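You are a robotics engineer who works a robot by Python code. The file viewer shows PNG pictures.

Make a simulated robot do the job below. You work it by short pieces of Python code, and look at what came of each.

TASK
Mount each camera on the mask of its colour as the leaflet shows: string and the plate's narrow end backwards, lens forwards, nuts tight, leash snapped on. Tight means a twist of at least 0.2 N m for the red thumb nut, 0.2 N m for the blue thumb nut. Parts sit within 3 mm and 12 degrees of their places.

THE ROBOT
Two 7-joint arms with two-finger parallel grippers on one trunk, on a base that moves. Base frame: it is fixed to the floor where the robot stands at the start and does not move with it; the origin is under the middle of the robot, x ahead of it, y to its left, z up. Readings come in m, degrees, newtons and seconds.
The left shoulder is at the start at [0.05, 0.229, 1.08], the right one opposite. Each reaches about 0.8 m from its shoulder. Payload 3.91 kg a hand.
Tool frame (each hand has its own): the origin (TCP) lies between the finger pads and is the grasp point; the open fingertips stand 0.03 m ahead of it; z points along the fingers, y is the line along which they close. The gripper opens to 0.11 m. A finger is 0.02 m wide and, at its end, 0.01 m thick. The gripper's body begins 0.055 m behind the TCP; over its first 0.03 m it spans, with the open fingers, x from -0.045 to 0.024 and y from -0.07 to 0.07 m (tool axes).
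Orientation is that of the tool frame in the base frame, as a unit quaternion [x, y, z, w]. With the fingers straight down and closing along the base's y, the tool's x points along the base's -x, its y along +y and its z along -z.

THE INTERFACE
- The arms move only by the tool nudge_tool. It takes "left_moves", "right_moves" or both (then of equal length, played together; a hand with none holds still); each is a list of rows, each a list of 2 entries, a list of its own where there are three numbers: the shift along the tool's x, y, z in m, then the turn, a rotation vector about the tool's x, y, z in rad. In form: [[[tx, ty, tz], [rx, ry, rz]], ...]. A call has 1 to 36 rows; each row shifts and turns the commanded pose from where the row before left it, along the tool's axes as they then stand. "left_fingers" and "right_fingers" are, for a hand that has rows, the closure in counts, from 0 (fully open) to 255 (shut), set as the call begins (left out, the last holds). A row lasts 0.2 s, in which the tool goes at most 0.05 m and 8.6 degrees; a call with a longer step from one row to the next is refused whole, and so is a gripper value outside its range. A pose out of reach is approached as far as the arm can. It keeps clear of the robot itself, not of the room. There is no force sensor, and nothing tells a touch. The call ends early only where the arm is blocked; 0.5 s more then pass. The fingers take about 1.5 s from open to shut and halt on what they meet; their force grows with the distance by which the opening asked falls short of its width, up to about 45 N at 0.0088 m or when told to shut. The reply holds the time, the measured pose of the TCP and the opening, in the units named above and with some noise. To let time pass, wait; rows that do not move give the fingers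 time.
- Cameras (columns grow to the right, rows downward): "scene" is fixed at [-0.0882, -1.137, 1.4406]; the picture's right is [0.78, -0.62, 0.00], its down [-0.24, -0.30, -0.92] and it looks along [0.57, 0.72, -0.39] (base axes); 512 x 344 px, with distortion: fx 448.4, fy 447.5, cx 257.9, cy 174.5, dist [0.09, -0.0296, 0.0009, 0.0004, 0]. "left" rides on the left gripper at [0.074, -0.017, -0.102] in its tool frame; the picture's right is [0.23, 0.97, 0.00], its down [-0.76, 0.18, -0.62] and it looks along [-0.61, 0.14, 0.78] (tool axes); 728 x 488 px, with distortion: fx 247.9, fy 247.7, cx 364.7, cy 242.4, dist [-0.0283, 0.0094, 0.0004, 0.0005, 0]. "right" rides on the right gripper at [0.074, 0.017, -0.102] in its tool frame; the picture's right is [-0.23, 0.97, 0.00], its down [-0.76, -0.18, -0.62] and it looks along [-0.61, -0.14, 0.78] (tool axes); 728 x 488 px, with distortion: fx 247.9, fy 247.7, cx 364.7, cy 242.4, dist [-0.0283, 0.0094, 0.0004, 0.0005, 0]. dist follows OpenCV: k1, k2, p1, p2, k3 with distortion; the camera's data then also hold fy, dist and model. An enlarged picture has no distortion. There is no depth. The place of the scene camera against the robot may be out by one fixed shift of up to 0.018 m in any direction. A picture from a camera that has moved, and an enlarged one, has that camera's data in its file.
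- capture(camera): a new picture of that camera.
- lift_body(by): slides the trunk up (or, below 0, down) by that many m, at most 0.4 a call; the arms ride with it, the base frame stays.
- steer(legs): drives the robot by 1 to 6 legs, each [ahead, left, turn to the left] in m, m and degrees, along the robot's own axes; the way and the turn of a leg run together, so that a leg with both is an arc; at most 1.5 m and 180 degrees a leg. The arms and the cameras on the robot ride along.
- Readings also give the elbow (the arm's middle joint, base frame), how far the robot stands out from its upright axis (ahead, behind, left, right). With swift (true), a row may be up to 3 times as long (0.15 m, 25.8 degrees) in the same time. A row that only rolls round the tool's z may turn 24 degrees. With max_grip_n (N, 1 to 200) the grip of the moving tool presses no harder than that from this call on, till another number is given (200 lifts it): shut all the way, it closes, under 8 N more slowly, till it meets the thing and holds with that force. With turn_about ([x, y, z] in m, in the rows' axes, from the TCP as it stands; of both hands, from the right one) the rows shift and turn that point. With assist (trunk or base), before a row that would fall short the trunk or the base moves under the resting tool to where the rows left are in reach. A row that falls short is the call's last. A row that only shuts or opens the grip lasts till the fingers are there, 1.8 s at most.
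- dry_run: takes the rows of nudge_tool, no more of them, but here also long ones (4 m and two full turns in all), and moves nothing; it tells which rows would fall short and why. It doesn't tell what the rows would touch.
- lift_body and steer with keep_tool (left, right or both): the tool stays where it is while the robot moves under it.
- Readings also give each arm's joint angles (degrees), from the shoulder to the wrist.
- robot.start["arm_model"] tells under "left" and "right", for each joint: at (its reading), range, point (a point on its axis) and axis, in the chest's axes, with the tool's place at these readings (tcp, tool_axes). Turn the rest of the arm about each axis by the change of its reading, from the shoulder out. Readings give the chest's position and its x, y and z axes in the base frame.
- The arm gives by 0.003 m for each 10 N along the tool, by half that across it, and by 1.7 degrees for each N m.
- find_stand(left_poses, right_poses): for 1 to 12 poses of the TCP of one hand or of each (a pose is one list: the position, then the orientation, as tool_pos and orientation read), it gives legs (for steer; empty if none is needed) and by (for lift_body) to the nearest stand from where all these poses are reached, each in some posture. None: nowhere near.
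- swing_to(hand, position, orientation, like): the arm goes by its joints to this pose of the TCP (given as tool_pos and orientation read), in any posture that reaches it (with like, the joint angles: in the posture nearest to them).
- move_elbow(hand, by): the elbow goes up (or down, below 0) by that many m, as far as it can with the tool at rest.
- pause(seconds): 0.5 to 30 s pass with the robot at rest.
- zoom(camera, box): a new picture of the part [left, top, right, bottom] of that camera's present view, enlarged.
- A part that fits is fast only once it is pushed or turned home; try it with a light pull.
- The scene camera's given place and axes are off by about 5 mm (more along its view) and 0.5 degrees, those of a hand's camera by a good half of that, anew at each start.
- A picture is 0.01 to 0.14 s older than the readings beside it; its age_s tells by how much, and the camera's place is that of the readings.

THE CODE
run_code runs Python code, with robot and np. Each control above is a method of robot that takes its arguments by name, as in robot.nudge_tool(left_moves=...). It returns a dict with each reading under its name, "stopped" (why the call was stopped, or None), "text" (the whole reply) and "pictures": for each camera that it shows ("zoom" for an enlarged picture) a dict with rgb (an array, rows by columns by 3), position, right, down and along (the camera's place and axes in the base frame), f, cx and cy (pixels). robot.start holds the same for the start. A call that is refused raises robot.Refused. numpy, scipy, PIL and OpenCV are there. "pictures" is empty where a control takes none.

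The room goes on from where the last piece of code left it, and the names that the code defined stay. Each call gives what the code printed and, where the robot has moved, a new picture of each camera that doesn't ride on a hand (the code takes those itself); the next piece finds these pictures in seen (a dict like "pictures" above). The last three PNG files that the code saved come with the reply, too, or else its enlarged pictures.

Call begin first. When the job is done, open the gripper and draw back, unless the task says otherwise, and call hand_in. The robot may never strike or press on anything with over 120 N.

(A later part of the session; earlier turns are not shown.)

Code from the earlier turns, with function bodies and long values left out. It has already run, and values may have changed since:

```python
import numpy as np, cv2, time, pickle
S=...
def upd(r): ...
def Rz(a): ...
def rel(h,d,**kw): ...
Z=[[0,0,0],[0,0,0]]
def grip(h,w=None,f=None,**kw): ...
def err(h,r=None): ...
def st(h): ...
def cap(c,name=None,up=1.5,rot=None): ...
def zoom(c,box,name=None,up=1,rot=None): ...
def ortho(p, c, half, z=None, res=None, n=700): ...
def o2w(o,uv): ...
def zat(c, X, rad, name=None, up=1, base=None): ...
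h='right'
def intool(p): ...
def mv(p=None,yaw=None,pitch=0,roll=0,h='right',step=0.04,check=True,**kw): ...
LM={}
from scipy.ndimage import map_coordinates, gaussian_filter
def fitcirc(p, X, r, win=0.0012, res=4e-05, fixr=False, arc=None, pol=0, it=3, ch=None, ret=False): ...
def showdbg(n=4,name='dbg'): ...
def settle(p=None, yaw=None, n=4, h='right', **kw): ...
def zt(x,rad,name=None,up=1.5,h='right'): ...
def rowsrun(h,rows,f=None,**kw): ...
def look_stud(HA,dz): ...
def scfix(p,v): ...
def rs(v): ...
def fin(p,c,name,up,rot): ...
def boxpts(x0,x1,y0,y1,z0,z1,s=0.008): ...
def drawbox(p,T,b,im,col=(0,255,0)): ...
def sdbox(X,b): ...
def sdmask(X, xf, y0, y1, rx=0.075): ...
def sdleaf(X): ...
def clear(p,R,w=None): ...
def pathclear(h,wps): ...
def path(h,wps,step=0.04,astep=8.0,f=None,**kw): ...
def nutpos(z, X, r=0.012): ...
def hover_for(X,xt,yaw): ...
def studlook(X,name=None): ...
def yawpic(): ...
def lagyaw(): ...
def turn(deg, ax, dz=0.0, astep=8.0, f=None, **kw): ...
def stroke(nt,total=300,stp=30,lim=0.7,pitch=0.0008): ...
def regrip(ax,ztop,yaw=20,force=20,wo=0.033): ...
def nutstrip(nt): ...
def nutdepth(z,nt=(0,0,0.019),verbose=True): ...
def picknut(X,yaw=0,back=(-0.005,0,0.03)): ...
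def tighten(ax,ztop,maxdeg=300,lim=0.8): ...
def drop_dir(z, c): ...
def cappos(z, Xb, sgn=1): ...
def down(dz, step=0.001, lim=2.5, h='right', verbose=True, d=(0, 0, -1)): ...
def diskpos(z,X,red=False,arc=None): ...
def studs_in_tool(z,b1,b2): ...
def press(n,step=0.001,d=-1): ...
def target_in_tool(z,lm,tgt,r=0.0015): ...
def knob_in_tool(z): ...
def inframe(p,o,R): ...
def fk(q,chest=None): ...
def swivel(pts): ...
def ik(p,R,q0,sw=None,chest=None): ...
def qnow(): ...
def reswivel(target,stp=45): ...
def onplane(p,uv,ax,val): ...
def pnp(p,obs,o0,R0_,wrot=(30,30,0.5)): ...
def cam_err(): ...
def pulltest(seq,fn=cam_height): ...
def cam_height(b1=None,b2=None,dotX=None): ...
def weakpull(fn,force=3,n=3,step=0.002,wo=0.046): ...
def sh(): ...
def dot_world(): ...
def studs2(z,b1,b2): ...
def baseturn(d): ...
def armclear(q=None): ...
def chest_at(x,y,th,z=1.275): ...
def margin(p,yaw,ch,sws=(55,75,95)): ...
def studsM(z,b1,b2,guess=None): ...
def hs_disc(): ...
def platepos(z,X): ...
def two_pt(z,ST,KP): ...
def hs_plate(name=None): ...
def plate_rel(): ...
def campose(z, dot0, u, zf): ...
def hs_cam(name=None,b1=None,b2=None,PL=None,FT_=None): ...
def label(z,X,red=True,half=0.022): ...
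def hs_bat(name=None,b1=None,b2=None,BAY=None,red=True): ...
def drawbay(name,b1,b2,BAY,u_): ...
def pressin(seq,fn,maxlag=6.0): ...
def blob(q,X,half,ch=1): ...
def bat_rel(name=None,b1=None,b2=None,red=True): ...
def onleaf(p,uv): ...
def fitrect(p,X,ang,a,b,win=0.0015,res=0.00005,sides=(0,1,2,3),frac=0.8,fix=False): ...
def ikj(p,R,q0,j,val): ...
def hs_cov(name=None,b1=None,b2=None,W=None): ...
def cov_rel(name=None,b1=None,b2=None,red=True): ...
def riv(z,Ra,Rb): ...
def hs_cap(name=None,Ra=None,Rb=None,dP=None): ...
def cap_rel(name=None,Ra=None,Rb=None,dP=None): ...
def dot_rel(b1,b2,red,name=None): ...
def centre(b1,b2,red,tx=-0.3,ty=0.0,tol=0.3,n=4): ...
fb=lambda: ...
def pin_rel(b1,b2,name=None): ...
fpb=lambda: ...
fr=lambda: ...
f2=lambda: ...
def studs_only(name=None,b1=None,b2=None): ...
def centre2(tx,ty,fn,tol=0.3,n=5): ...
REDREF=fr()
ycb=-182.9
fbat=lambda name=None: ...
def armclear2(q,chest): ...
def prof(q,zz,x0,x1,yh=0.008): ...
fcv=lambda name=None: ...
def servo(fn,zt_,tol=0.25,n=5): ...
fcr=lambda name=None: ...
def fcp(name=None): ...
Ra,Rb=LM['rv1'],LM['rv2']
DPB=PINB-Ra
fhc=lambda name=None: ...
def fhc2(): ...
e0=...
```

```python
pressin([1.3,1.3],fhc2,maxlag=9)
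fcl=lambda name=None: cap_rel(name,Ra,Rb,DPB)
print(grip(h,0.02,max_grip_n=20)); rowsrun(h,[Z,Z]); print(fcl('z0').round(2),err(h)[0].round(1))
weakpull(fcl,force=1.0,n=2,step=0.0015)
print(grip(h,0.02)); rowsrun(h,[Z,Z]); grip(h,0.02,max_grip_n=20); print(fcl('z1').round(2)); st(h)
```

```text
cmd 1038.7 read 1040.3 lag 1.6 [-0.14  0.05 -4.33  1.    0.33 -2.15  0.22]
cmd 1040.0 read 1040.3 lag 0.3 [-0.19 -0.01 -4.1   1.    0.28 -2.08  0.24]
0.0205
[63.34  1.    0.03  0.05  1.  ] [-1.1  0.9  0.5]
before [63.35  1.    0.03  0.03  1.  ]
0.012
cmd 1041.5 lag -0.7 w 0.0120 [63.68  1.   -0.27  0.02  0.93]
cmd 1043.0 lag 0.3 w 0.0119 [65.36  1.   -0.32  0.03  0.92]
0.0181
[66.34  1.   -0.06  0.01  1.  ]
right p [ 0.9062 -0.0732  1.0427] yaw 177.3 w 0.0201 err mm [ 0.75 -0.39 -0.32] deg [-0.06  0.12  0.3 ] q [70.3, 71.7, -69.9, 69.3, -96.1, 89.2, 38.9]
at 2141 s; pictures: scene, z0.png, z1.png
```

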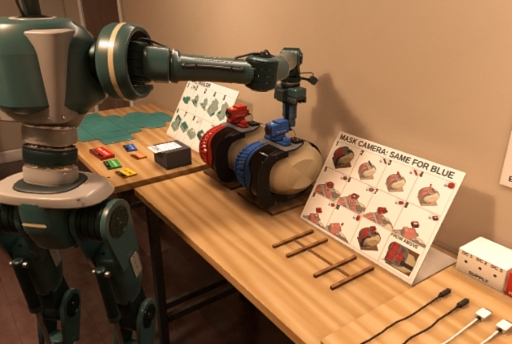

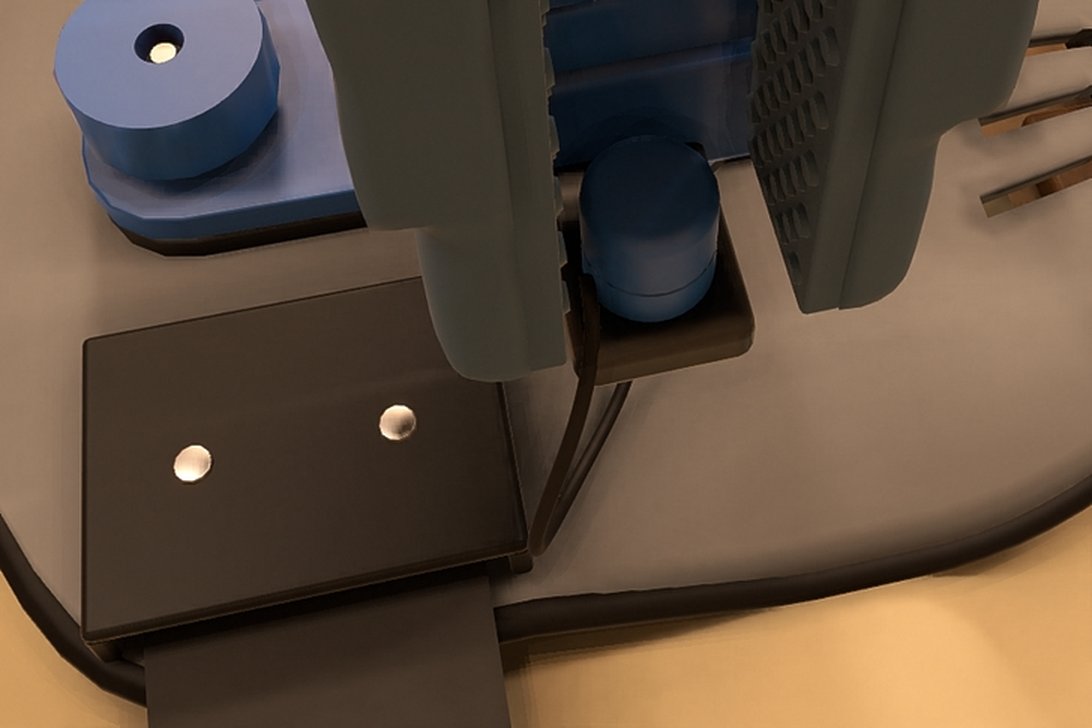

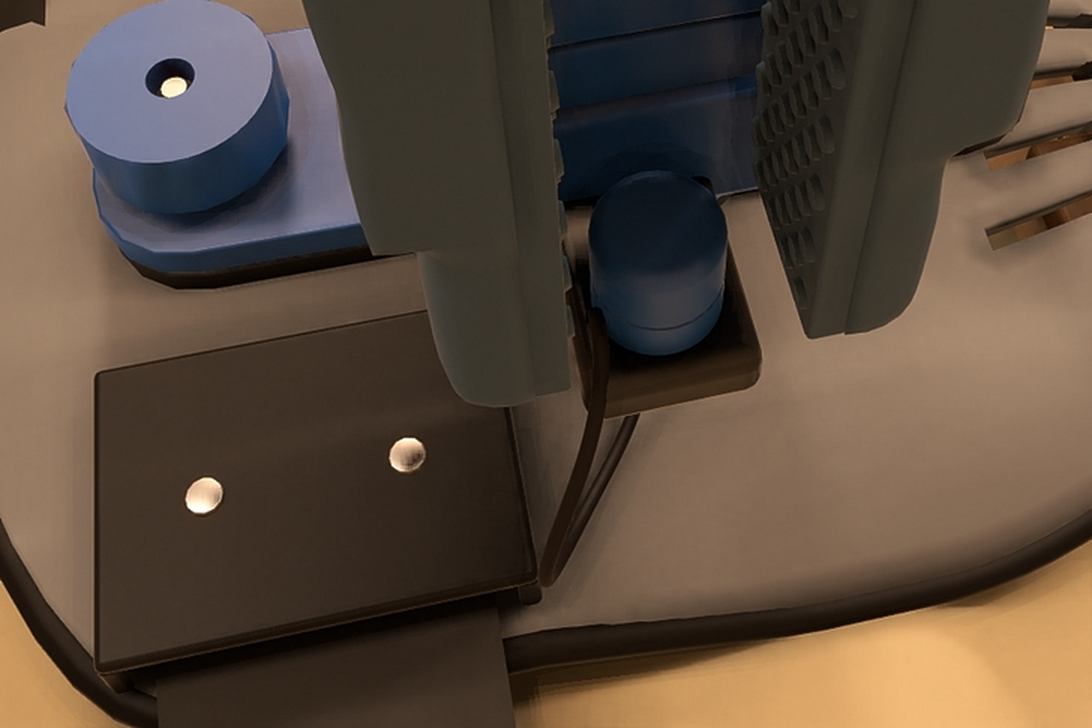

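```python
rel(h,[0,0,0.015],step=0.005); S.free=True; S.n[h]=2
rel(h,[0,0,0.02]); grip(h,0.044,max_grip_n=20)
mv([0.868,-0.0715,1.078],ycb); settle(); st(h)
print(fb().round(2)); print(fcr('z1').round(2))
```

```text
right p [ 0.8674 -0.0714  1.0779] yaw 177.3 w 0.0439 err mm [-0.6  -0.08 -0.04] deg [-0.11  0.    0.25] q [71.3, 78.0, -67.8, 82.5, -94.4, 93.3, 45.9]
[-11.95  -0.11  89.57   1.   -89.33 -22.56   0.08   5.  ]
[ 89.58   1.    16.98  12.98   8.92 -22.56  -0.19   4.99]
at 2147 s; pictures: scene, z1.png
```

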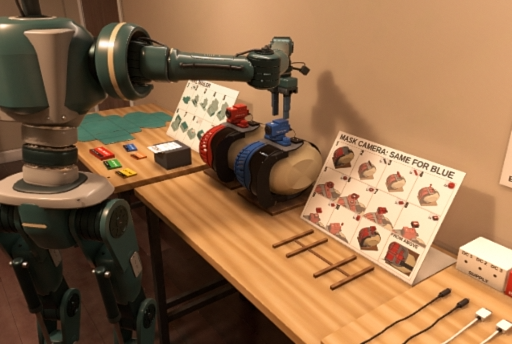

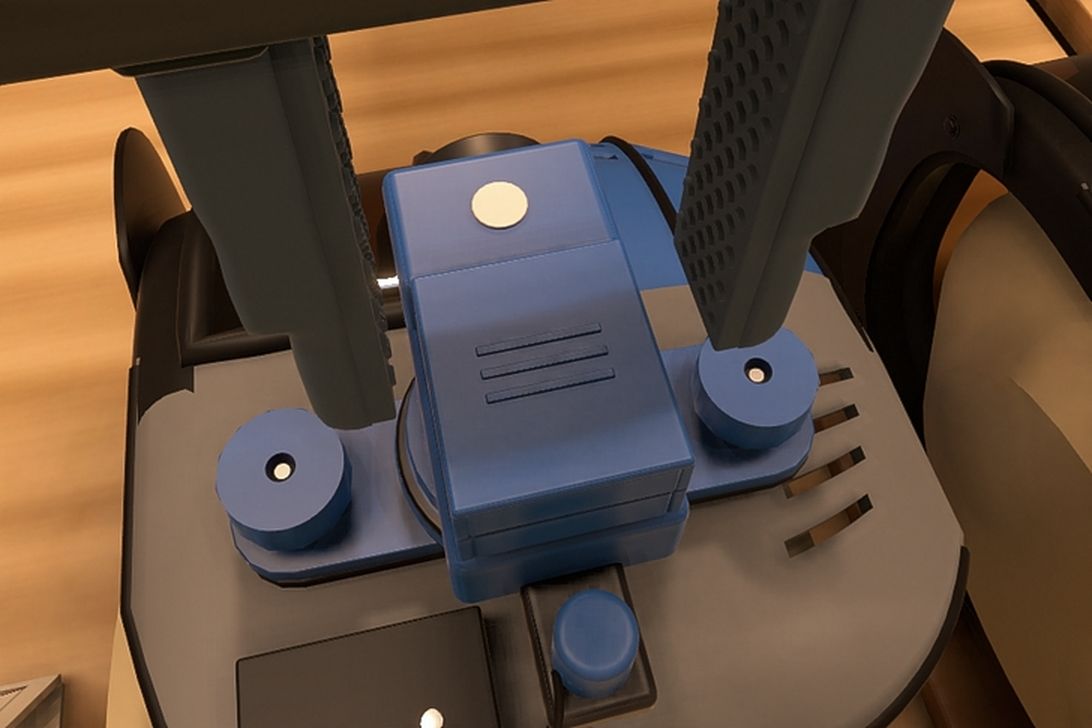

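```python
so=lambda name=None: studs_only(name,LM['b1'],LM['b2'])
grip(h,0.046,max_grip_n=20)
mv([0.857,-0.0714,1.075],ycb); centre2(-0.3,-0.2,so)
rel(h,[0,0,-0.018],step=0.006); centre2(-0.3,-0.2,so)
S.free=False
for d in (0.008,0.006,0.005): rel(h,[0,0,-d]); print(err(h)[0].round(1),so().round(2))
def fst(name=None):
    z=zt([0.012,0,0.03],0.055,name); M,qq,an=studsM(z,LM['b1'],LM['b2']); q=intool(z); R=Rz(an+90)
    c=M+R@[0.0473,-0.0007,-0.0147]; v=q['position']-c; a0=np.degrees(np.arctan2(v[1],v[0]))
    a=fitcirc(q,c,0.0065,win=0.0015,fixr=True,arc=(a0-45,a0+45))
    d=fitcirc(q,M+[-0.0225,0,-0.043],0.005,win=0.0015,fixr=True,arc=(-80,80))
    o=ortho(q,M+[0.0135,0.0,-0.0485],(0.008,0.007),res=0.00005); g=o['rgb'].astype(float).sum(2).mean(1); g=gaussian_filter(g,1.0)-gaussian_filter(g,12); i=np.sort(np.argsort([g[k] if g[k]==g[max(0,k-25):k+26].min() else 9 for k in range(len(g))])[:3])
    return np.array([M[2]*1000,qq,*((R.T@(a[0]-M))[:2]*1000),a[2],*((R.T@(d[0]-M))[:2]*1000),d[2],np.mean([(o2w(o,(0,k))[0]-M[0])*1000 for k in i])])
S.dbg=[]; print(fst('z1').round(2)); showdbg(4); st(h)
```

```text
centre [ -0.39  -0.46  85.69   1.   -89.33]
centre [ -0.42  -0.4   67.9    1.   -89.33]
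[ 0.  -1.4 -0.3] [ -0.43  -0.41  60.     1.   -89.34]
[-0.8 -0.5  0.6] [ -0.27  -0.51  53.75   1.   -89.36]
[ 0.5 -0.6  1.1] [ -0.68  -0.03  48.86   1.   -89.36]
[ 48.83   1.    47.85  -1.58   0.62 -22.64   0.06   1.    12.94]
right p [ 0.857  -0.0717  1.0391] yaw 177.4 w 0.046 err mm [ 0.52 -0.62  1.13] deg [-0.07  0.02  0.17] q [66.2, 79.2, -69.7, 85.3, -94.1, 86.6, 47.8]
at 2152 s; pictures: scene, z1.png, dbg.png
```

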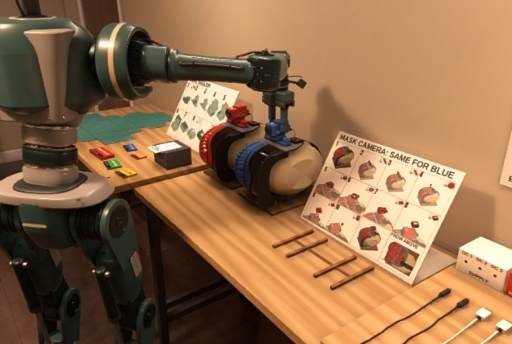

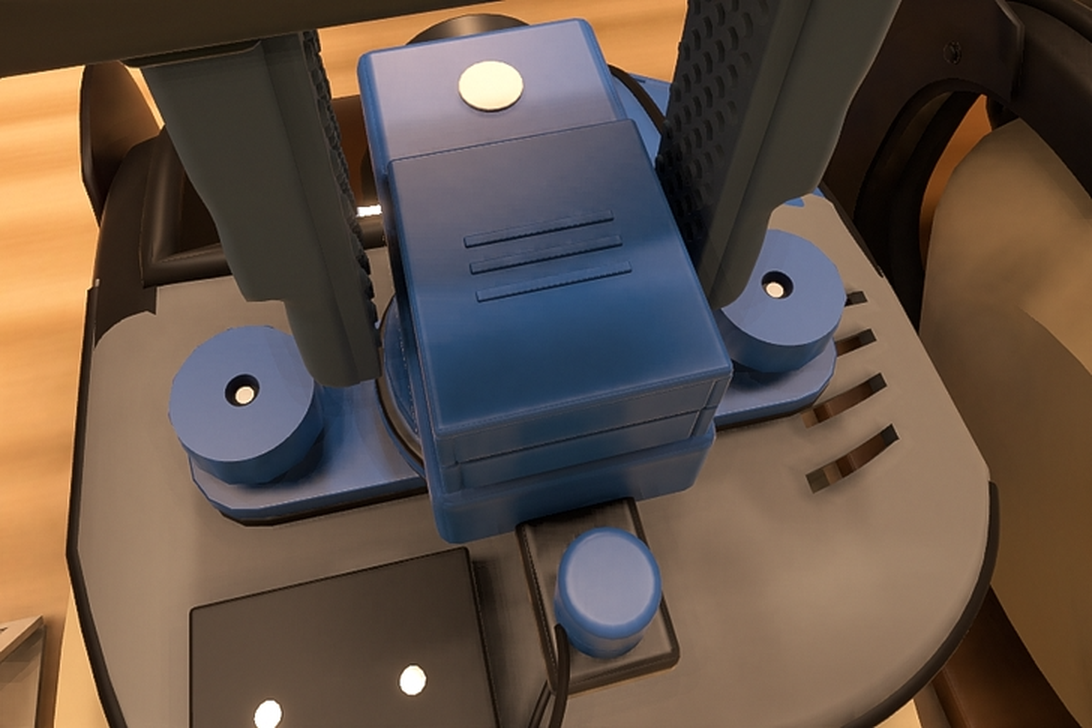

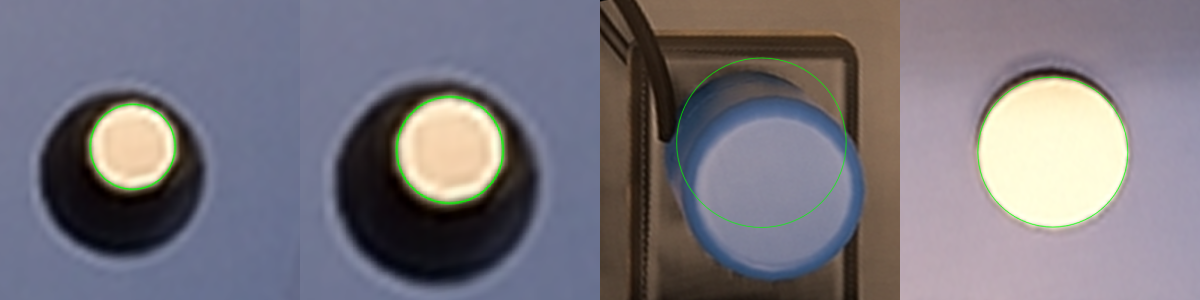

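```python
f2=lambda: fst()[[0,1,5,6,7,8]]
print('before',f2().round(2)); print(grip(h,0.0,max_grip_n=1.0)); rowsrun(h,[Z,Z]); print('shut',f2().round(2),err(h)[0].round(1))
for i in range(2):
    rel(h,[0,0,0.0012]); print('cmd %.1f lag %.1f w %.4f'%(S.cmd[h][0][2]*1000,err(h)[0][2],S.last['right_width']),f2().round(2))
fst('z1');
```

```text
before [ 48.83   1.   -22.64   0.06   1.    12.94]
0.0399
shut [ 49.     1.   -22.65   0.14   1.    12.94] [ 0.3 -0.5  1.2]
cmd 1039.2 lag 0.0 w 0.0399 [ 49.04   1.   -22.69   0.15   1.    12.94]
cmd 1040.4 lag -1.2 w 0.0399 [ 49.03   1.   -22.66   0.13   1.    12.94]
at 2155 s; pictures: scene, z1.png
```

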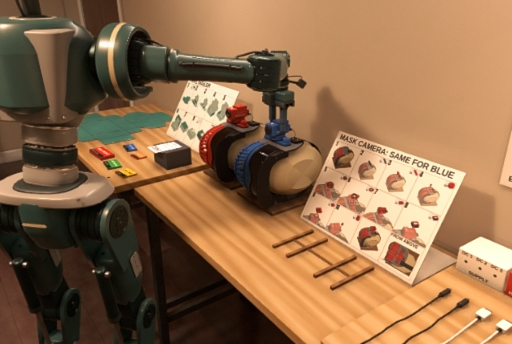

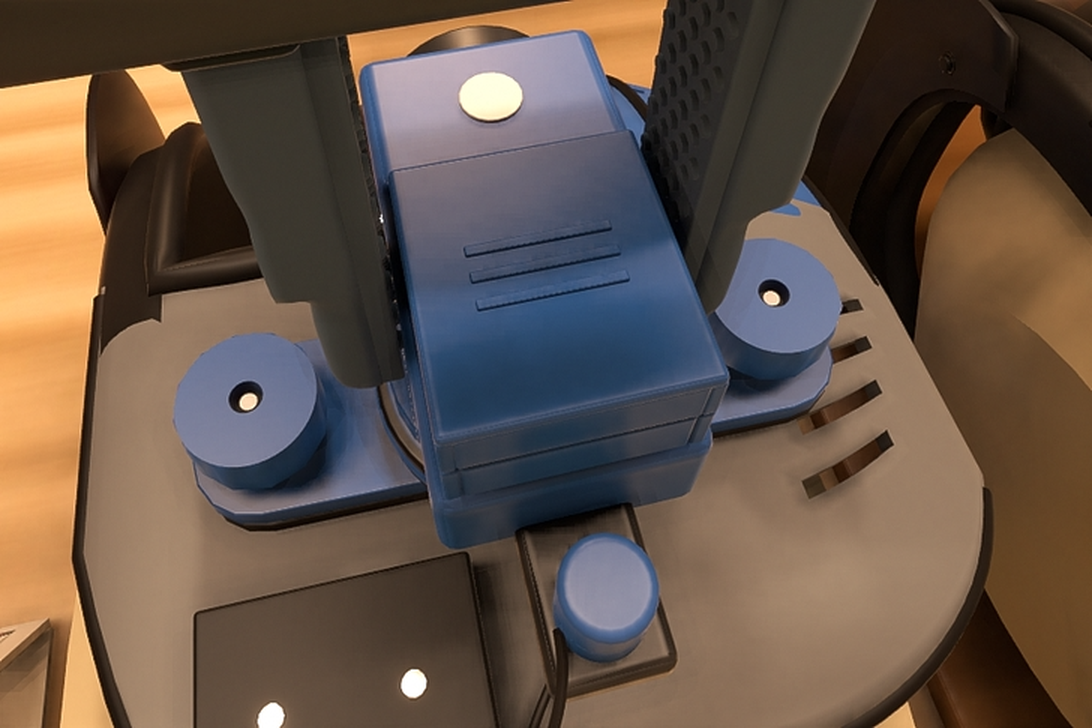

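```python
rel(h,[0,0,-0.0015]); print(grip(h,0.048)); rowsrun(h,[Z,Z]); rowsrun(h,[Z,Z]); grip(h,0.048,max_grip_n=20); print(f2().round(2),S.last['right_width'])
rel(h,[0,0,0.012],step=0.004); rel(h,[0,0,0.028],step=0.008); S.free=True; S.n[h]=2
grip(h,0.044,max_grip_n=20)
mv([0.868,-0.0715,1.078],ycb); settle(); print(fb().round(2)); print(fcr().round(2))
# side look at the blue stack
mv([0.868,-0.0715,1.13],ycb)
mv([0.86,-0.15,1.13],-272.9); mv([0.86,-0.16,1.07],-272.9); st(h)
z=zat('right',[0.862,-0.075,1.003],0.062,'z1',up=1.6)
zoom('scene',[215,95,315,162],'s',up=1.6);
```

```text
0.0482
[ 50.01   1.   -22.69   0.07   1.    12.84] 0.0482
[-11.46   0.2   89.     1.   -89.73 -22.64  -0.     4.98]
[ 89.01   1.    16.82  12.82   8.82 -22.64  -0.11   4.97]
right p [ 0.8607 -0.16    1.0695] yaw 87.3 w 0.044 err mm [ 0.61  0.   -0.44] deg [-0.01 -0.28  0.2 ] q [63.5, 89.7, -65.3, 83.3, -90.0, 87.9, 125.8]
at 2168 s; pictures: scene, z1.png, s.png
```

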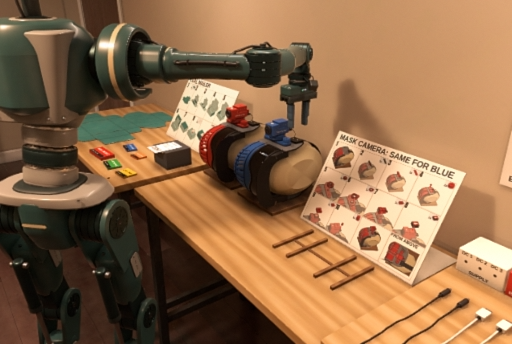

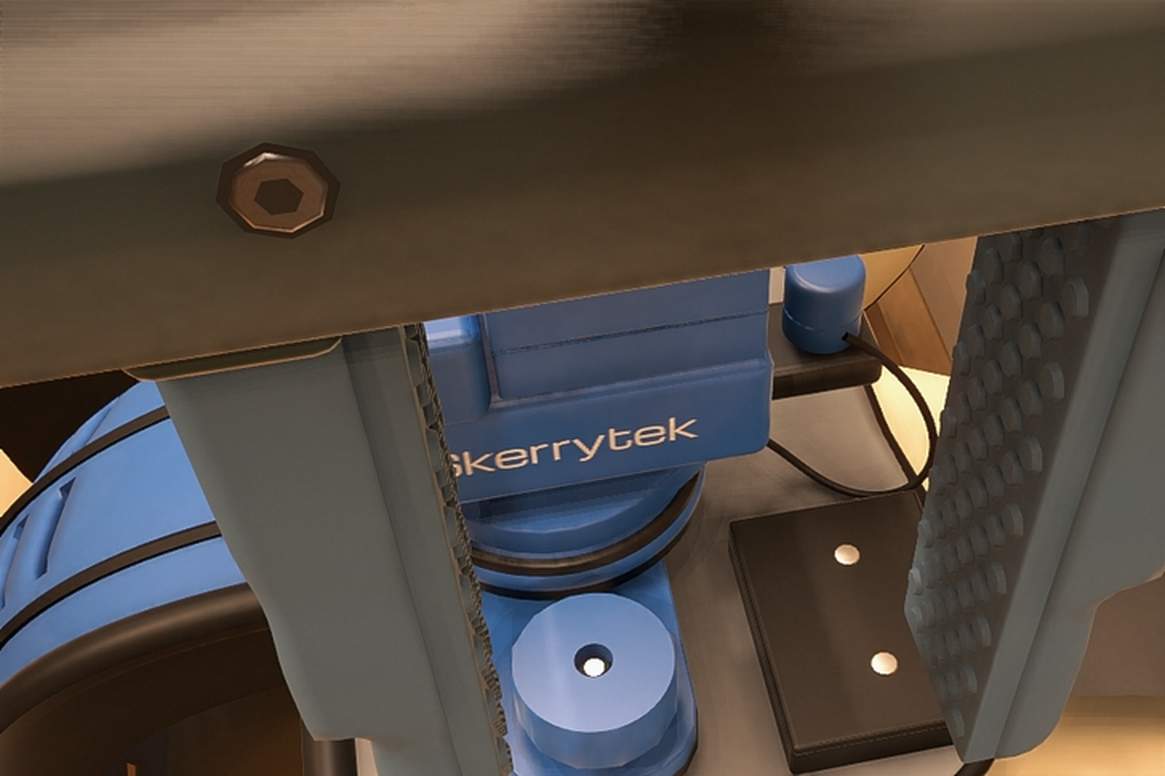

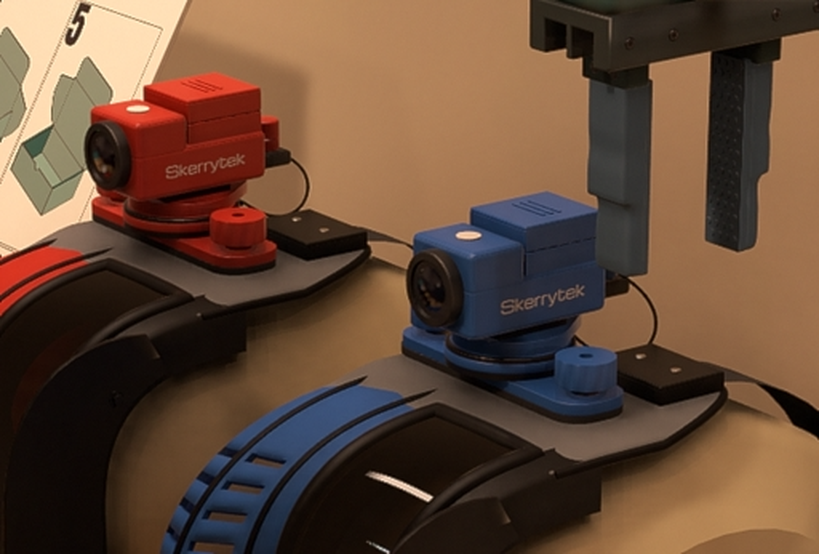

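```python
mv([0.86,-0.15,1.14],-272.9); mv([0.86,-0.06,1.14],-182.7); st(h)
rm=(LM['r1']+LM['r2'])/2; print(rm)
mv([rm[0]+0.012,rm[1],1.14],-182.7); st(h); print(armclear())
mv([rm[0]+0.012,rm[1],1.08],-182.7,step=0.015); settle()
print(fr().round(2),REDREF); print(cov_rel('z1').round(2))
mv([rm[0]+0.012,rm[1],1.16],-182.7,step=0.02)
mv([0.87,0.05,1.19],-182.7); cap('right','r');
```

```text
right p [ 0.8605 -0.0591  1.1405] yaw 177.6 w 0.044 err mm [0.45 0.81 0.45] deg [-0.21  0.    0.26] q [73.0, 75.8, -58.0, 83.8, -96.0, 105.0, 48.2]
[0.8703 0.1741 0.9891]
right p [0.882  0.1735 1.1405] yaw 177.3 w 0.044 err mm [-0.26 -0.54  0.45] deg [-0.1   0.   -0.05] q [84.6, 35.8, -63.2, 52.5, -108.4, 105.8, 55.4]
0.172
[-11.88   1.38  91.75   1.   -89.81 -21.62   0.88   5.  ] [-10.5103   0.0655  90.9706   1.     -89.1379 -21.6416   0.8302   5.0004]
[ 91.75   1.    17.92  13.92   9.88 -21.62   0.81   5.  ]
at 2181 s; pictures: scene, z1.png, r.png
```

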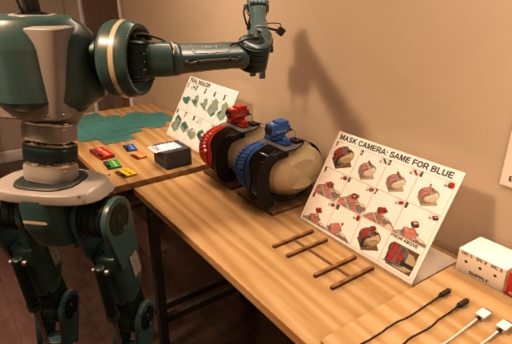

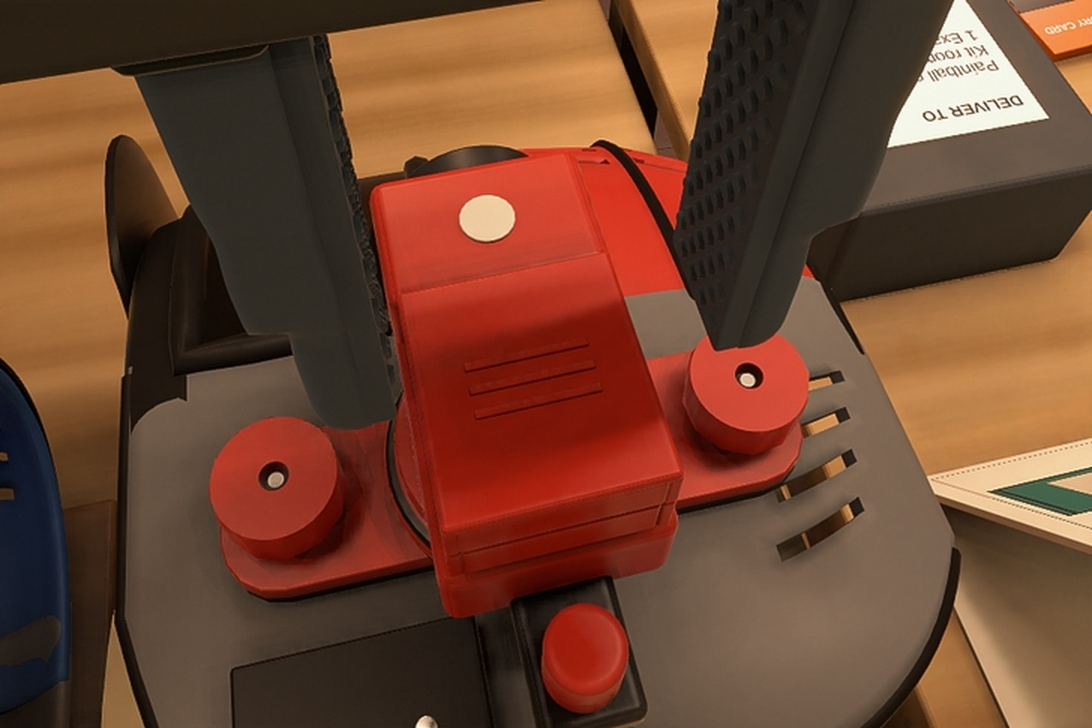

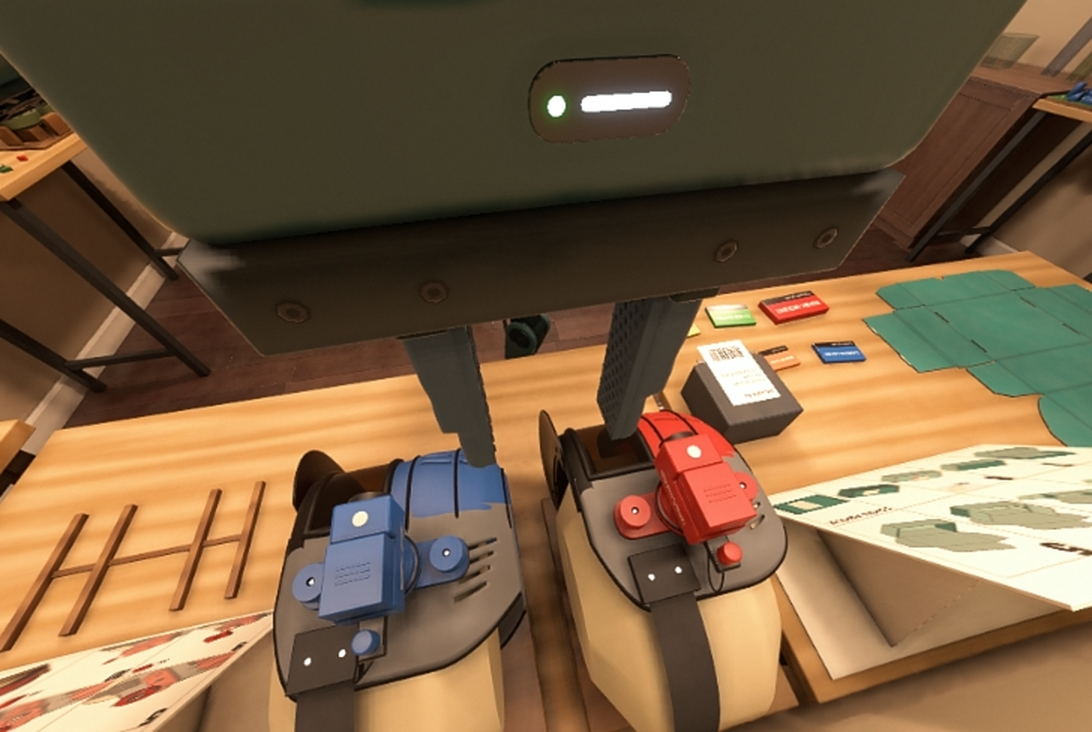

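```python
grip(h,0.11,max_grip_n=200)
mv([0.78,-0.02,1.21],-182.7); mv([0.66,-0.05,1.22],-182.7); st(h); print(armclear())
upd(robot.pause(seconds=5))
p=robot.capture(camera='scene')['pictures']['scene']['rgb']; s0=robot.start['pictures']['scene']['rgb']
from PIL import Image
Image.fromarray(cv2.resize(np.vstack([s0,p]),None,fx=2,fy=2,interpolation=cv2.INTER_CUBIC)).save('cmp.png')
zoom('scene',[215,95,315,162],'s',up=1.8)
print(S.last['left_tool_pos'],S.last['left_width'],S.last['right_tool_pos'],S.last['right_width'])
```

```text
right p [ 0.6591 -0.0492  1.2185] yaw 177.3 w 0.1098 err mm [-0.81  0.72 -1.35] deg [-0.   -0.1  -0.04] q [87.8, 90.9, -57.7, 126.6, -71.0, 113.6, 82.0]
0.299
[0.1852, 0.587, 1.2962] 0.1098 [0.6595, -0.0491, 1.2185] 0.1098
at 2189 s; pictures: scene, cmp.png, s.png
```

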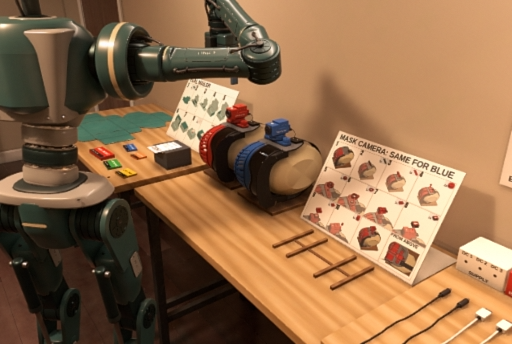

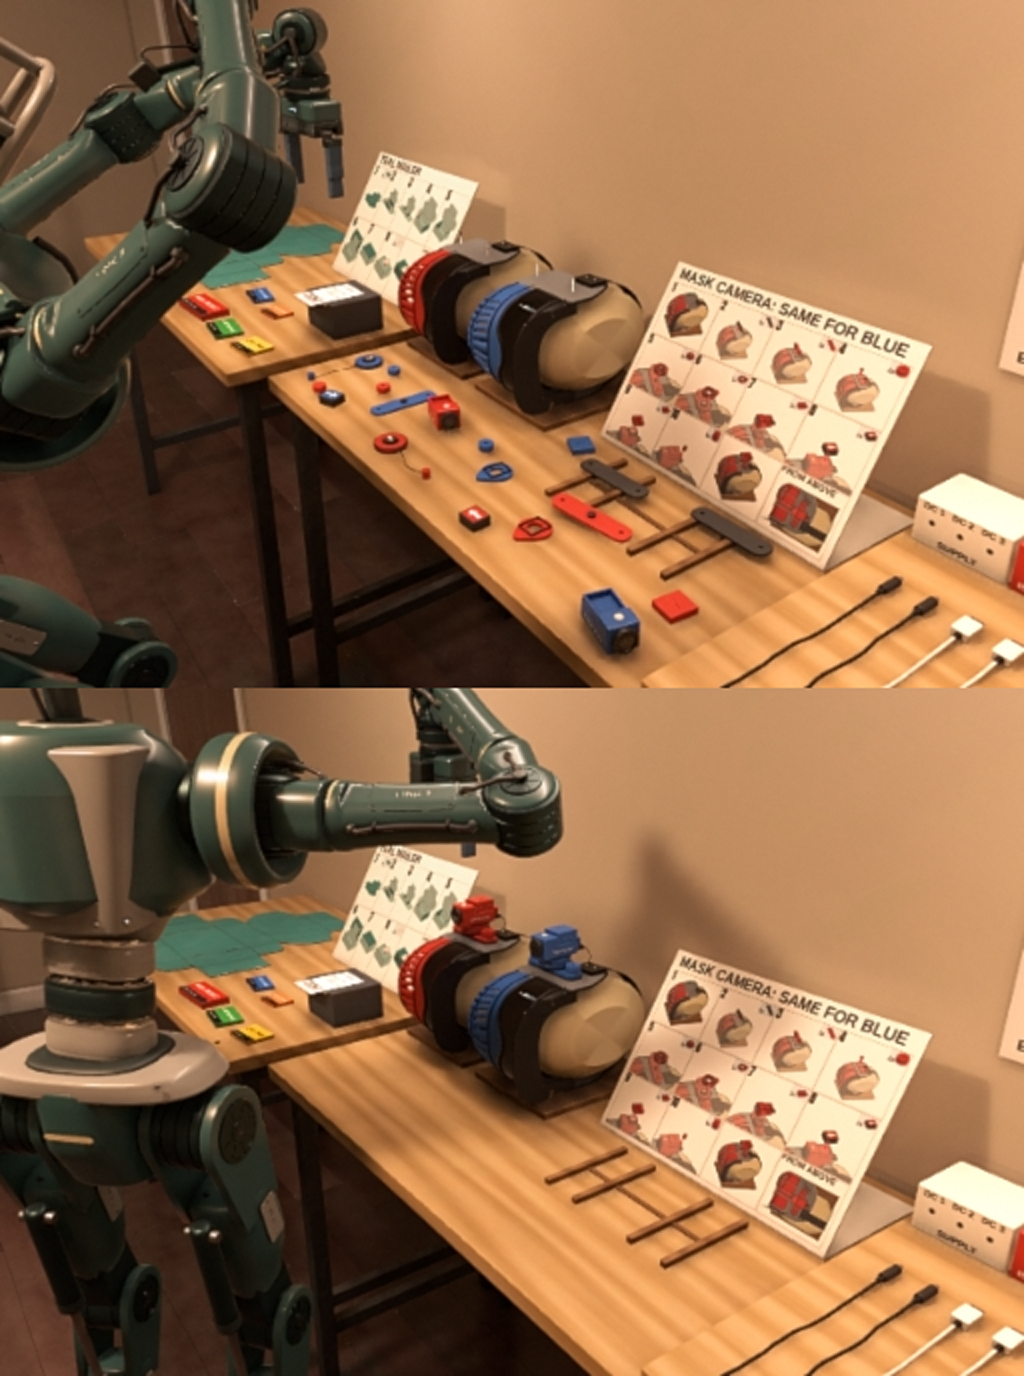

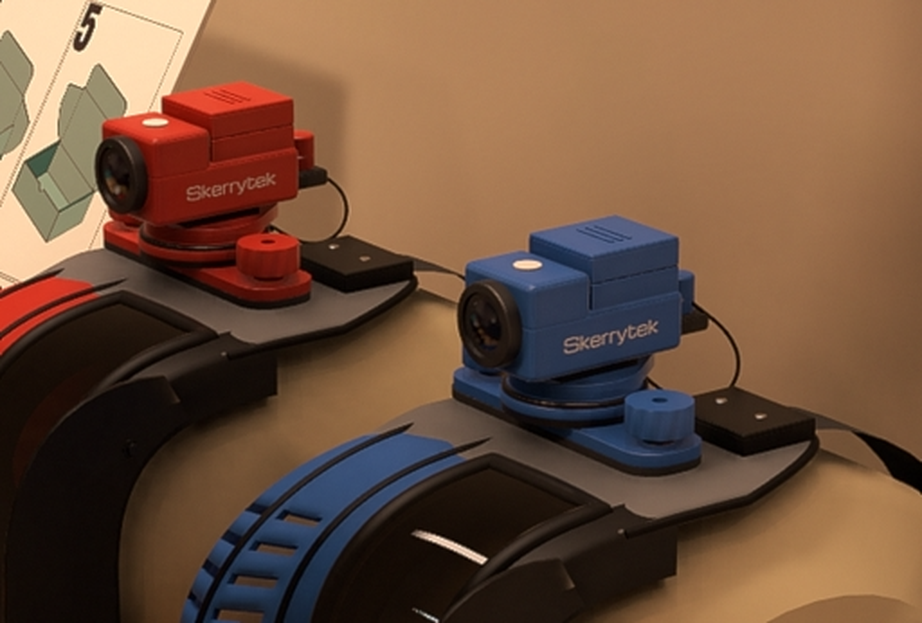

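Request:
hand_in()

```text
Handed in.
```

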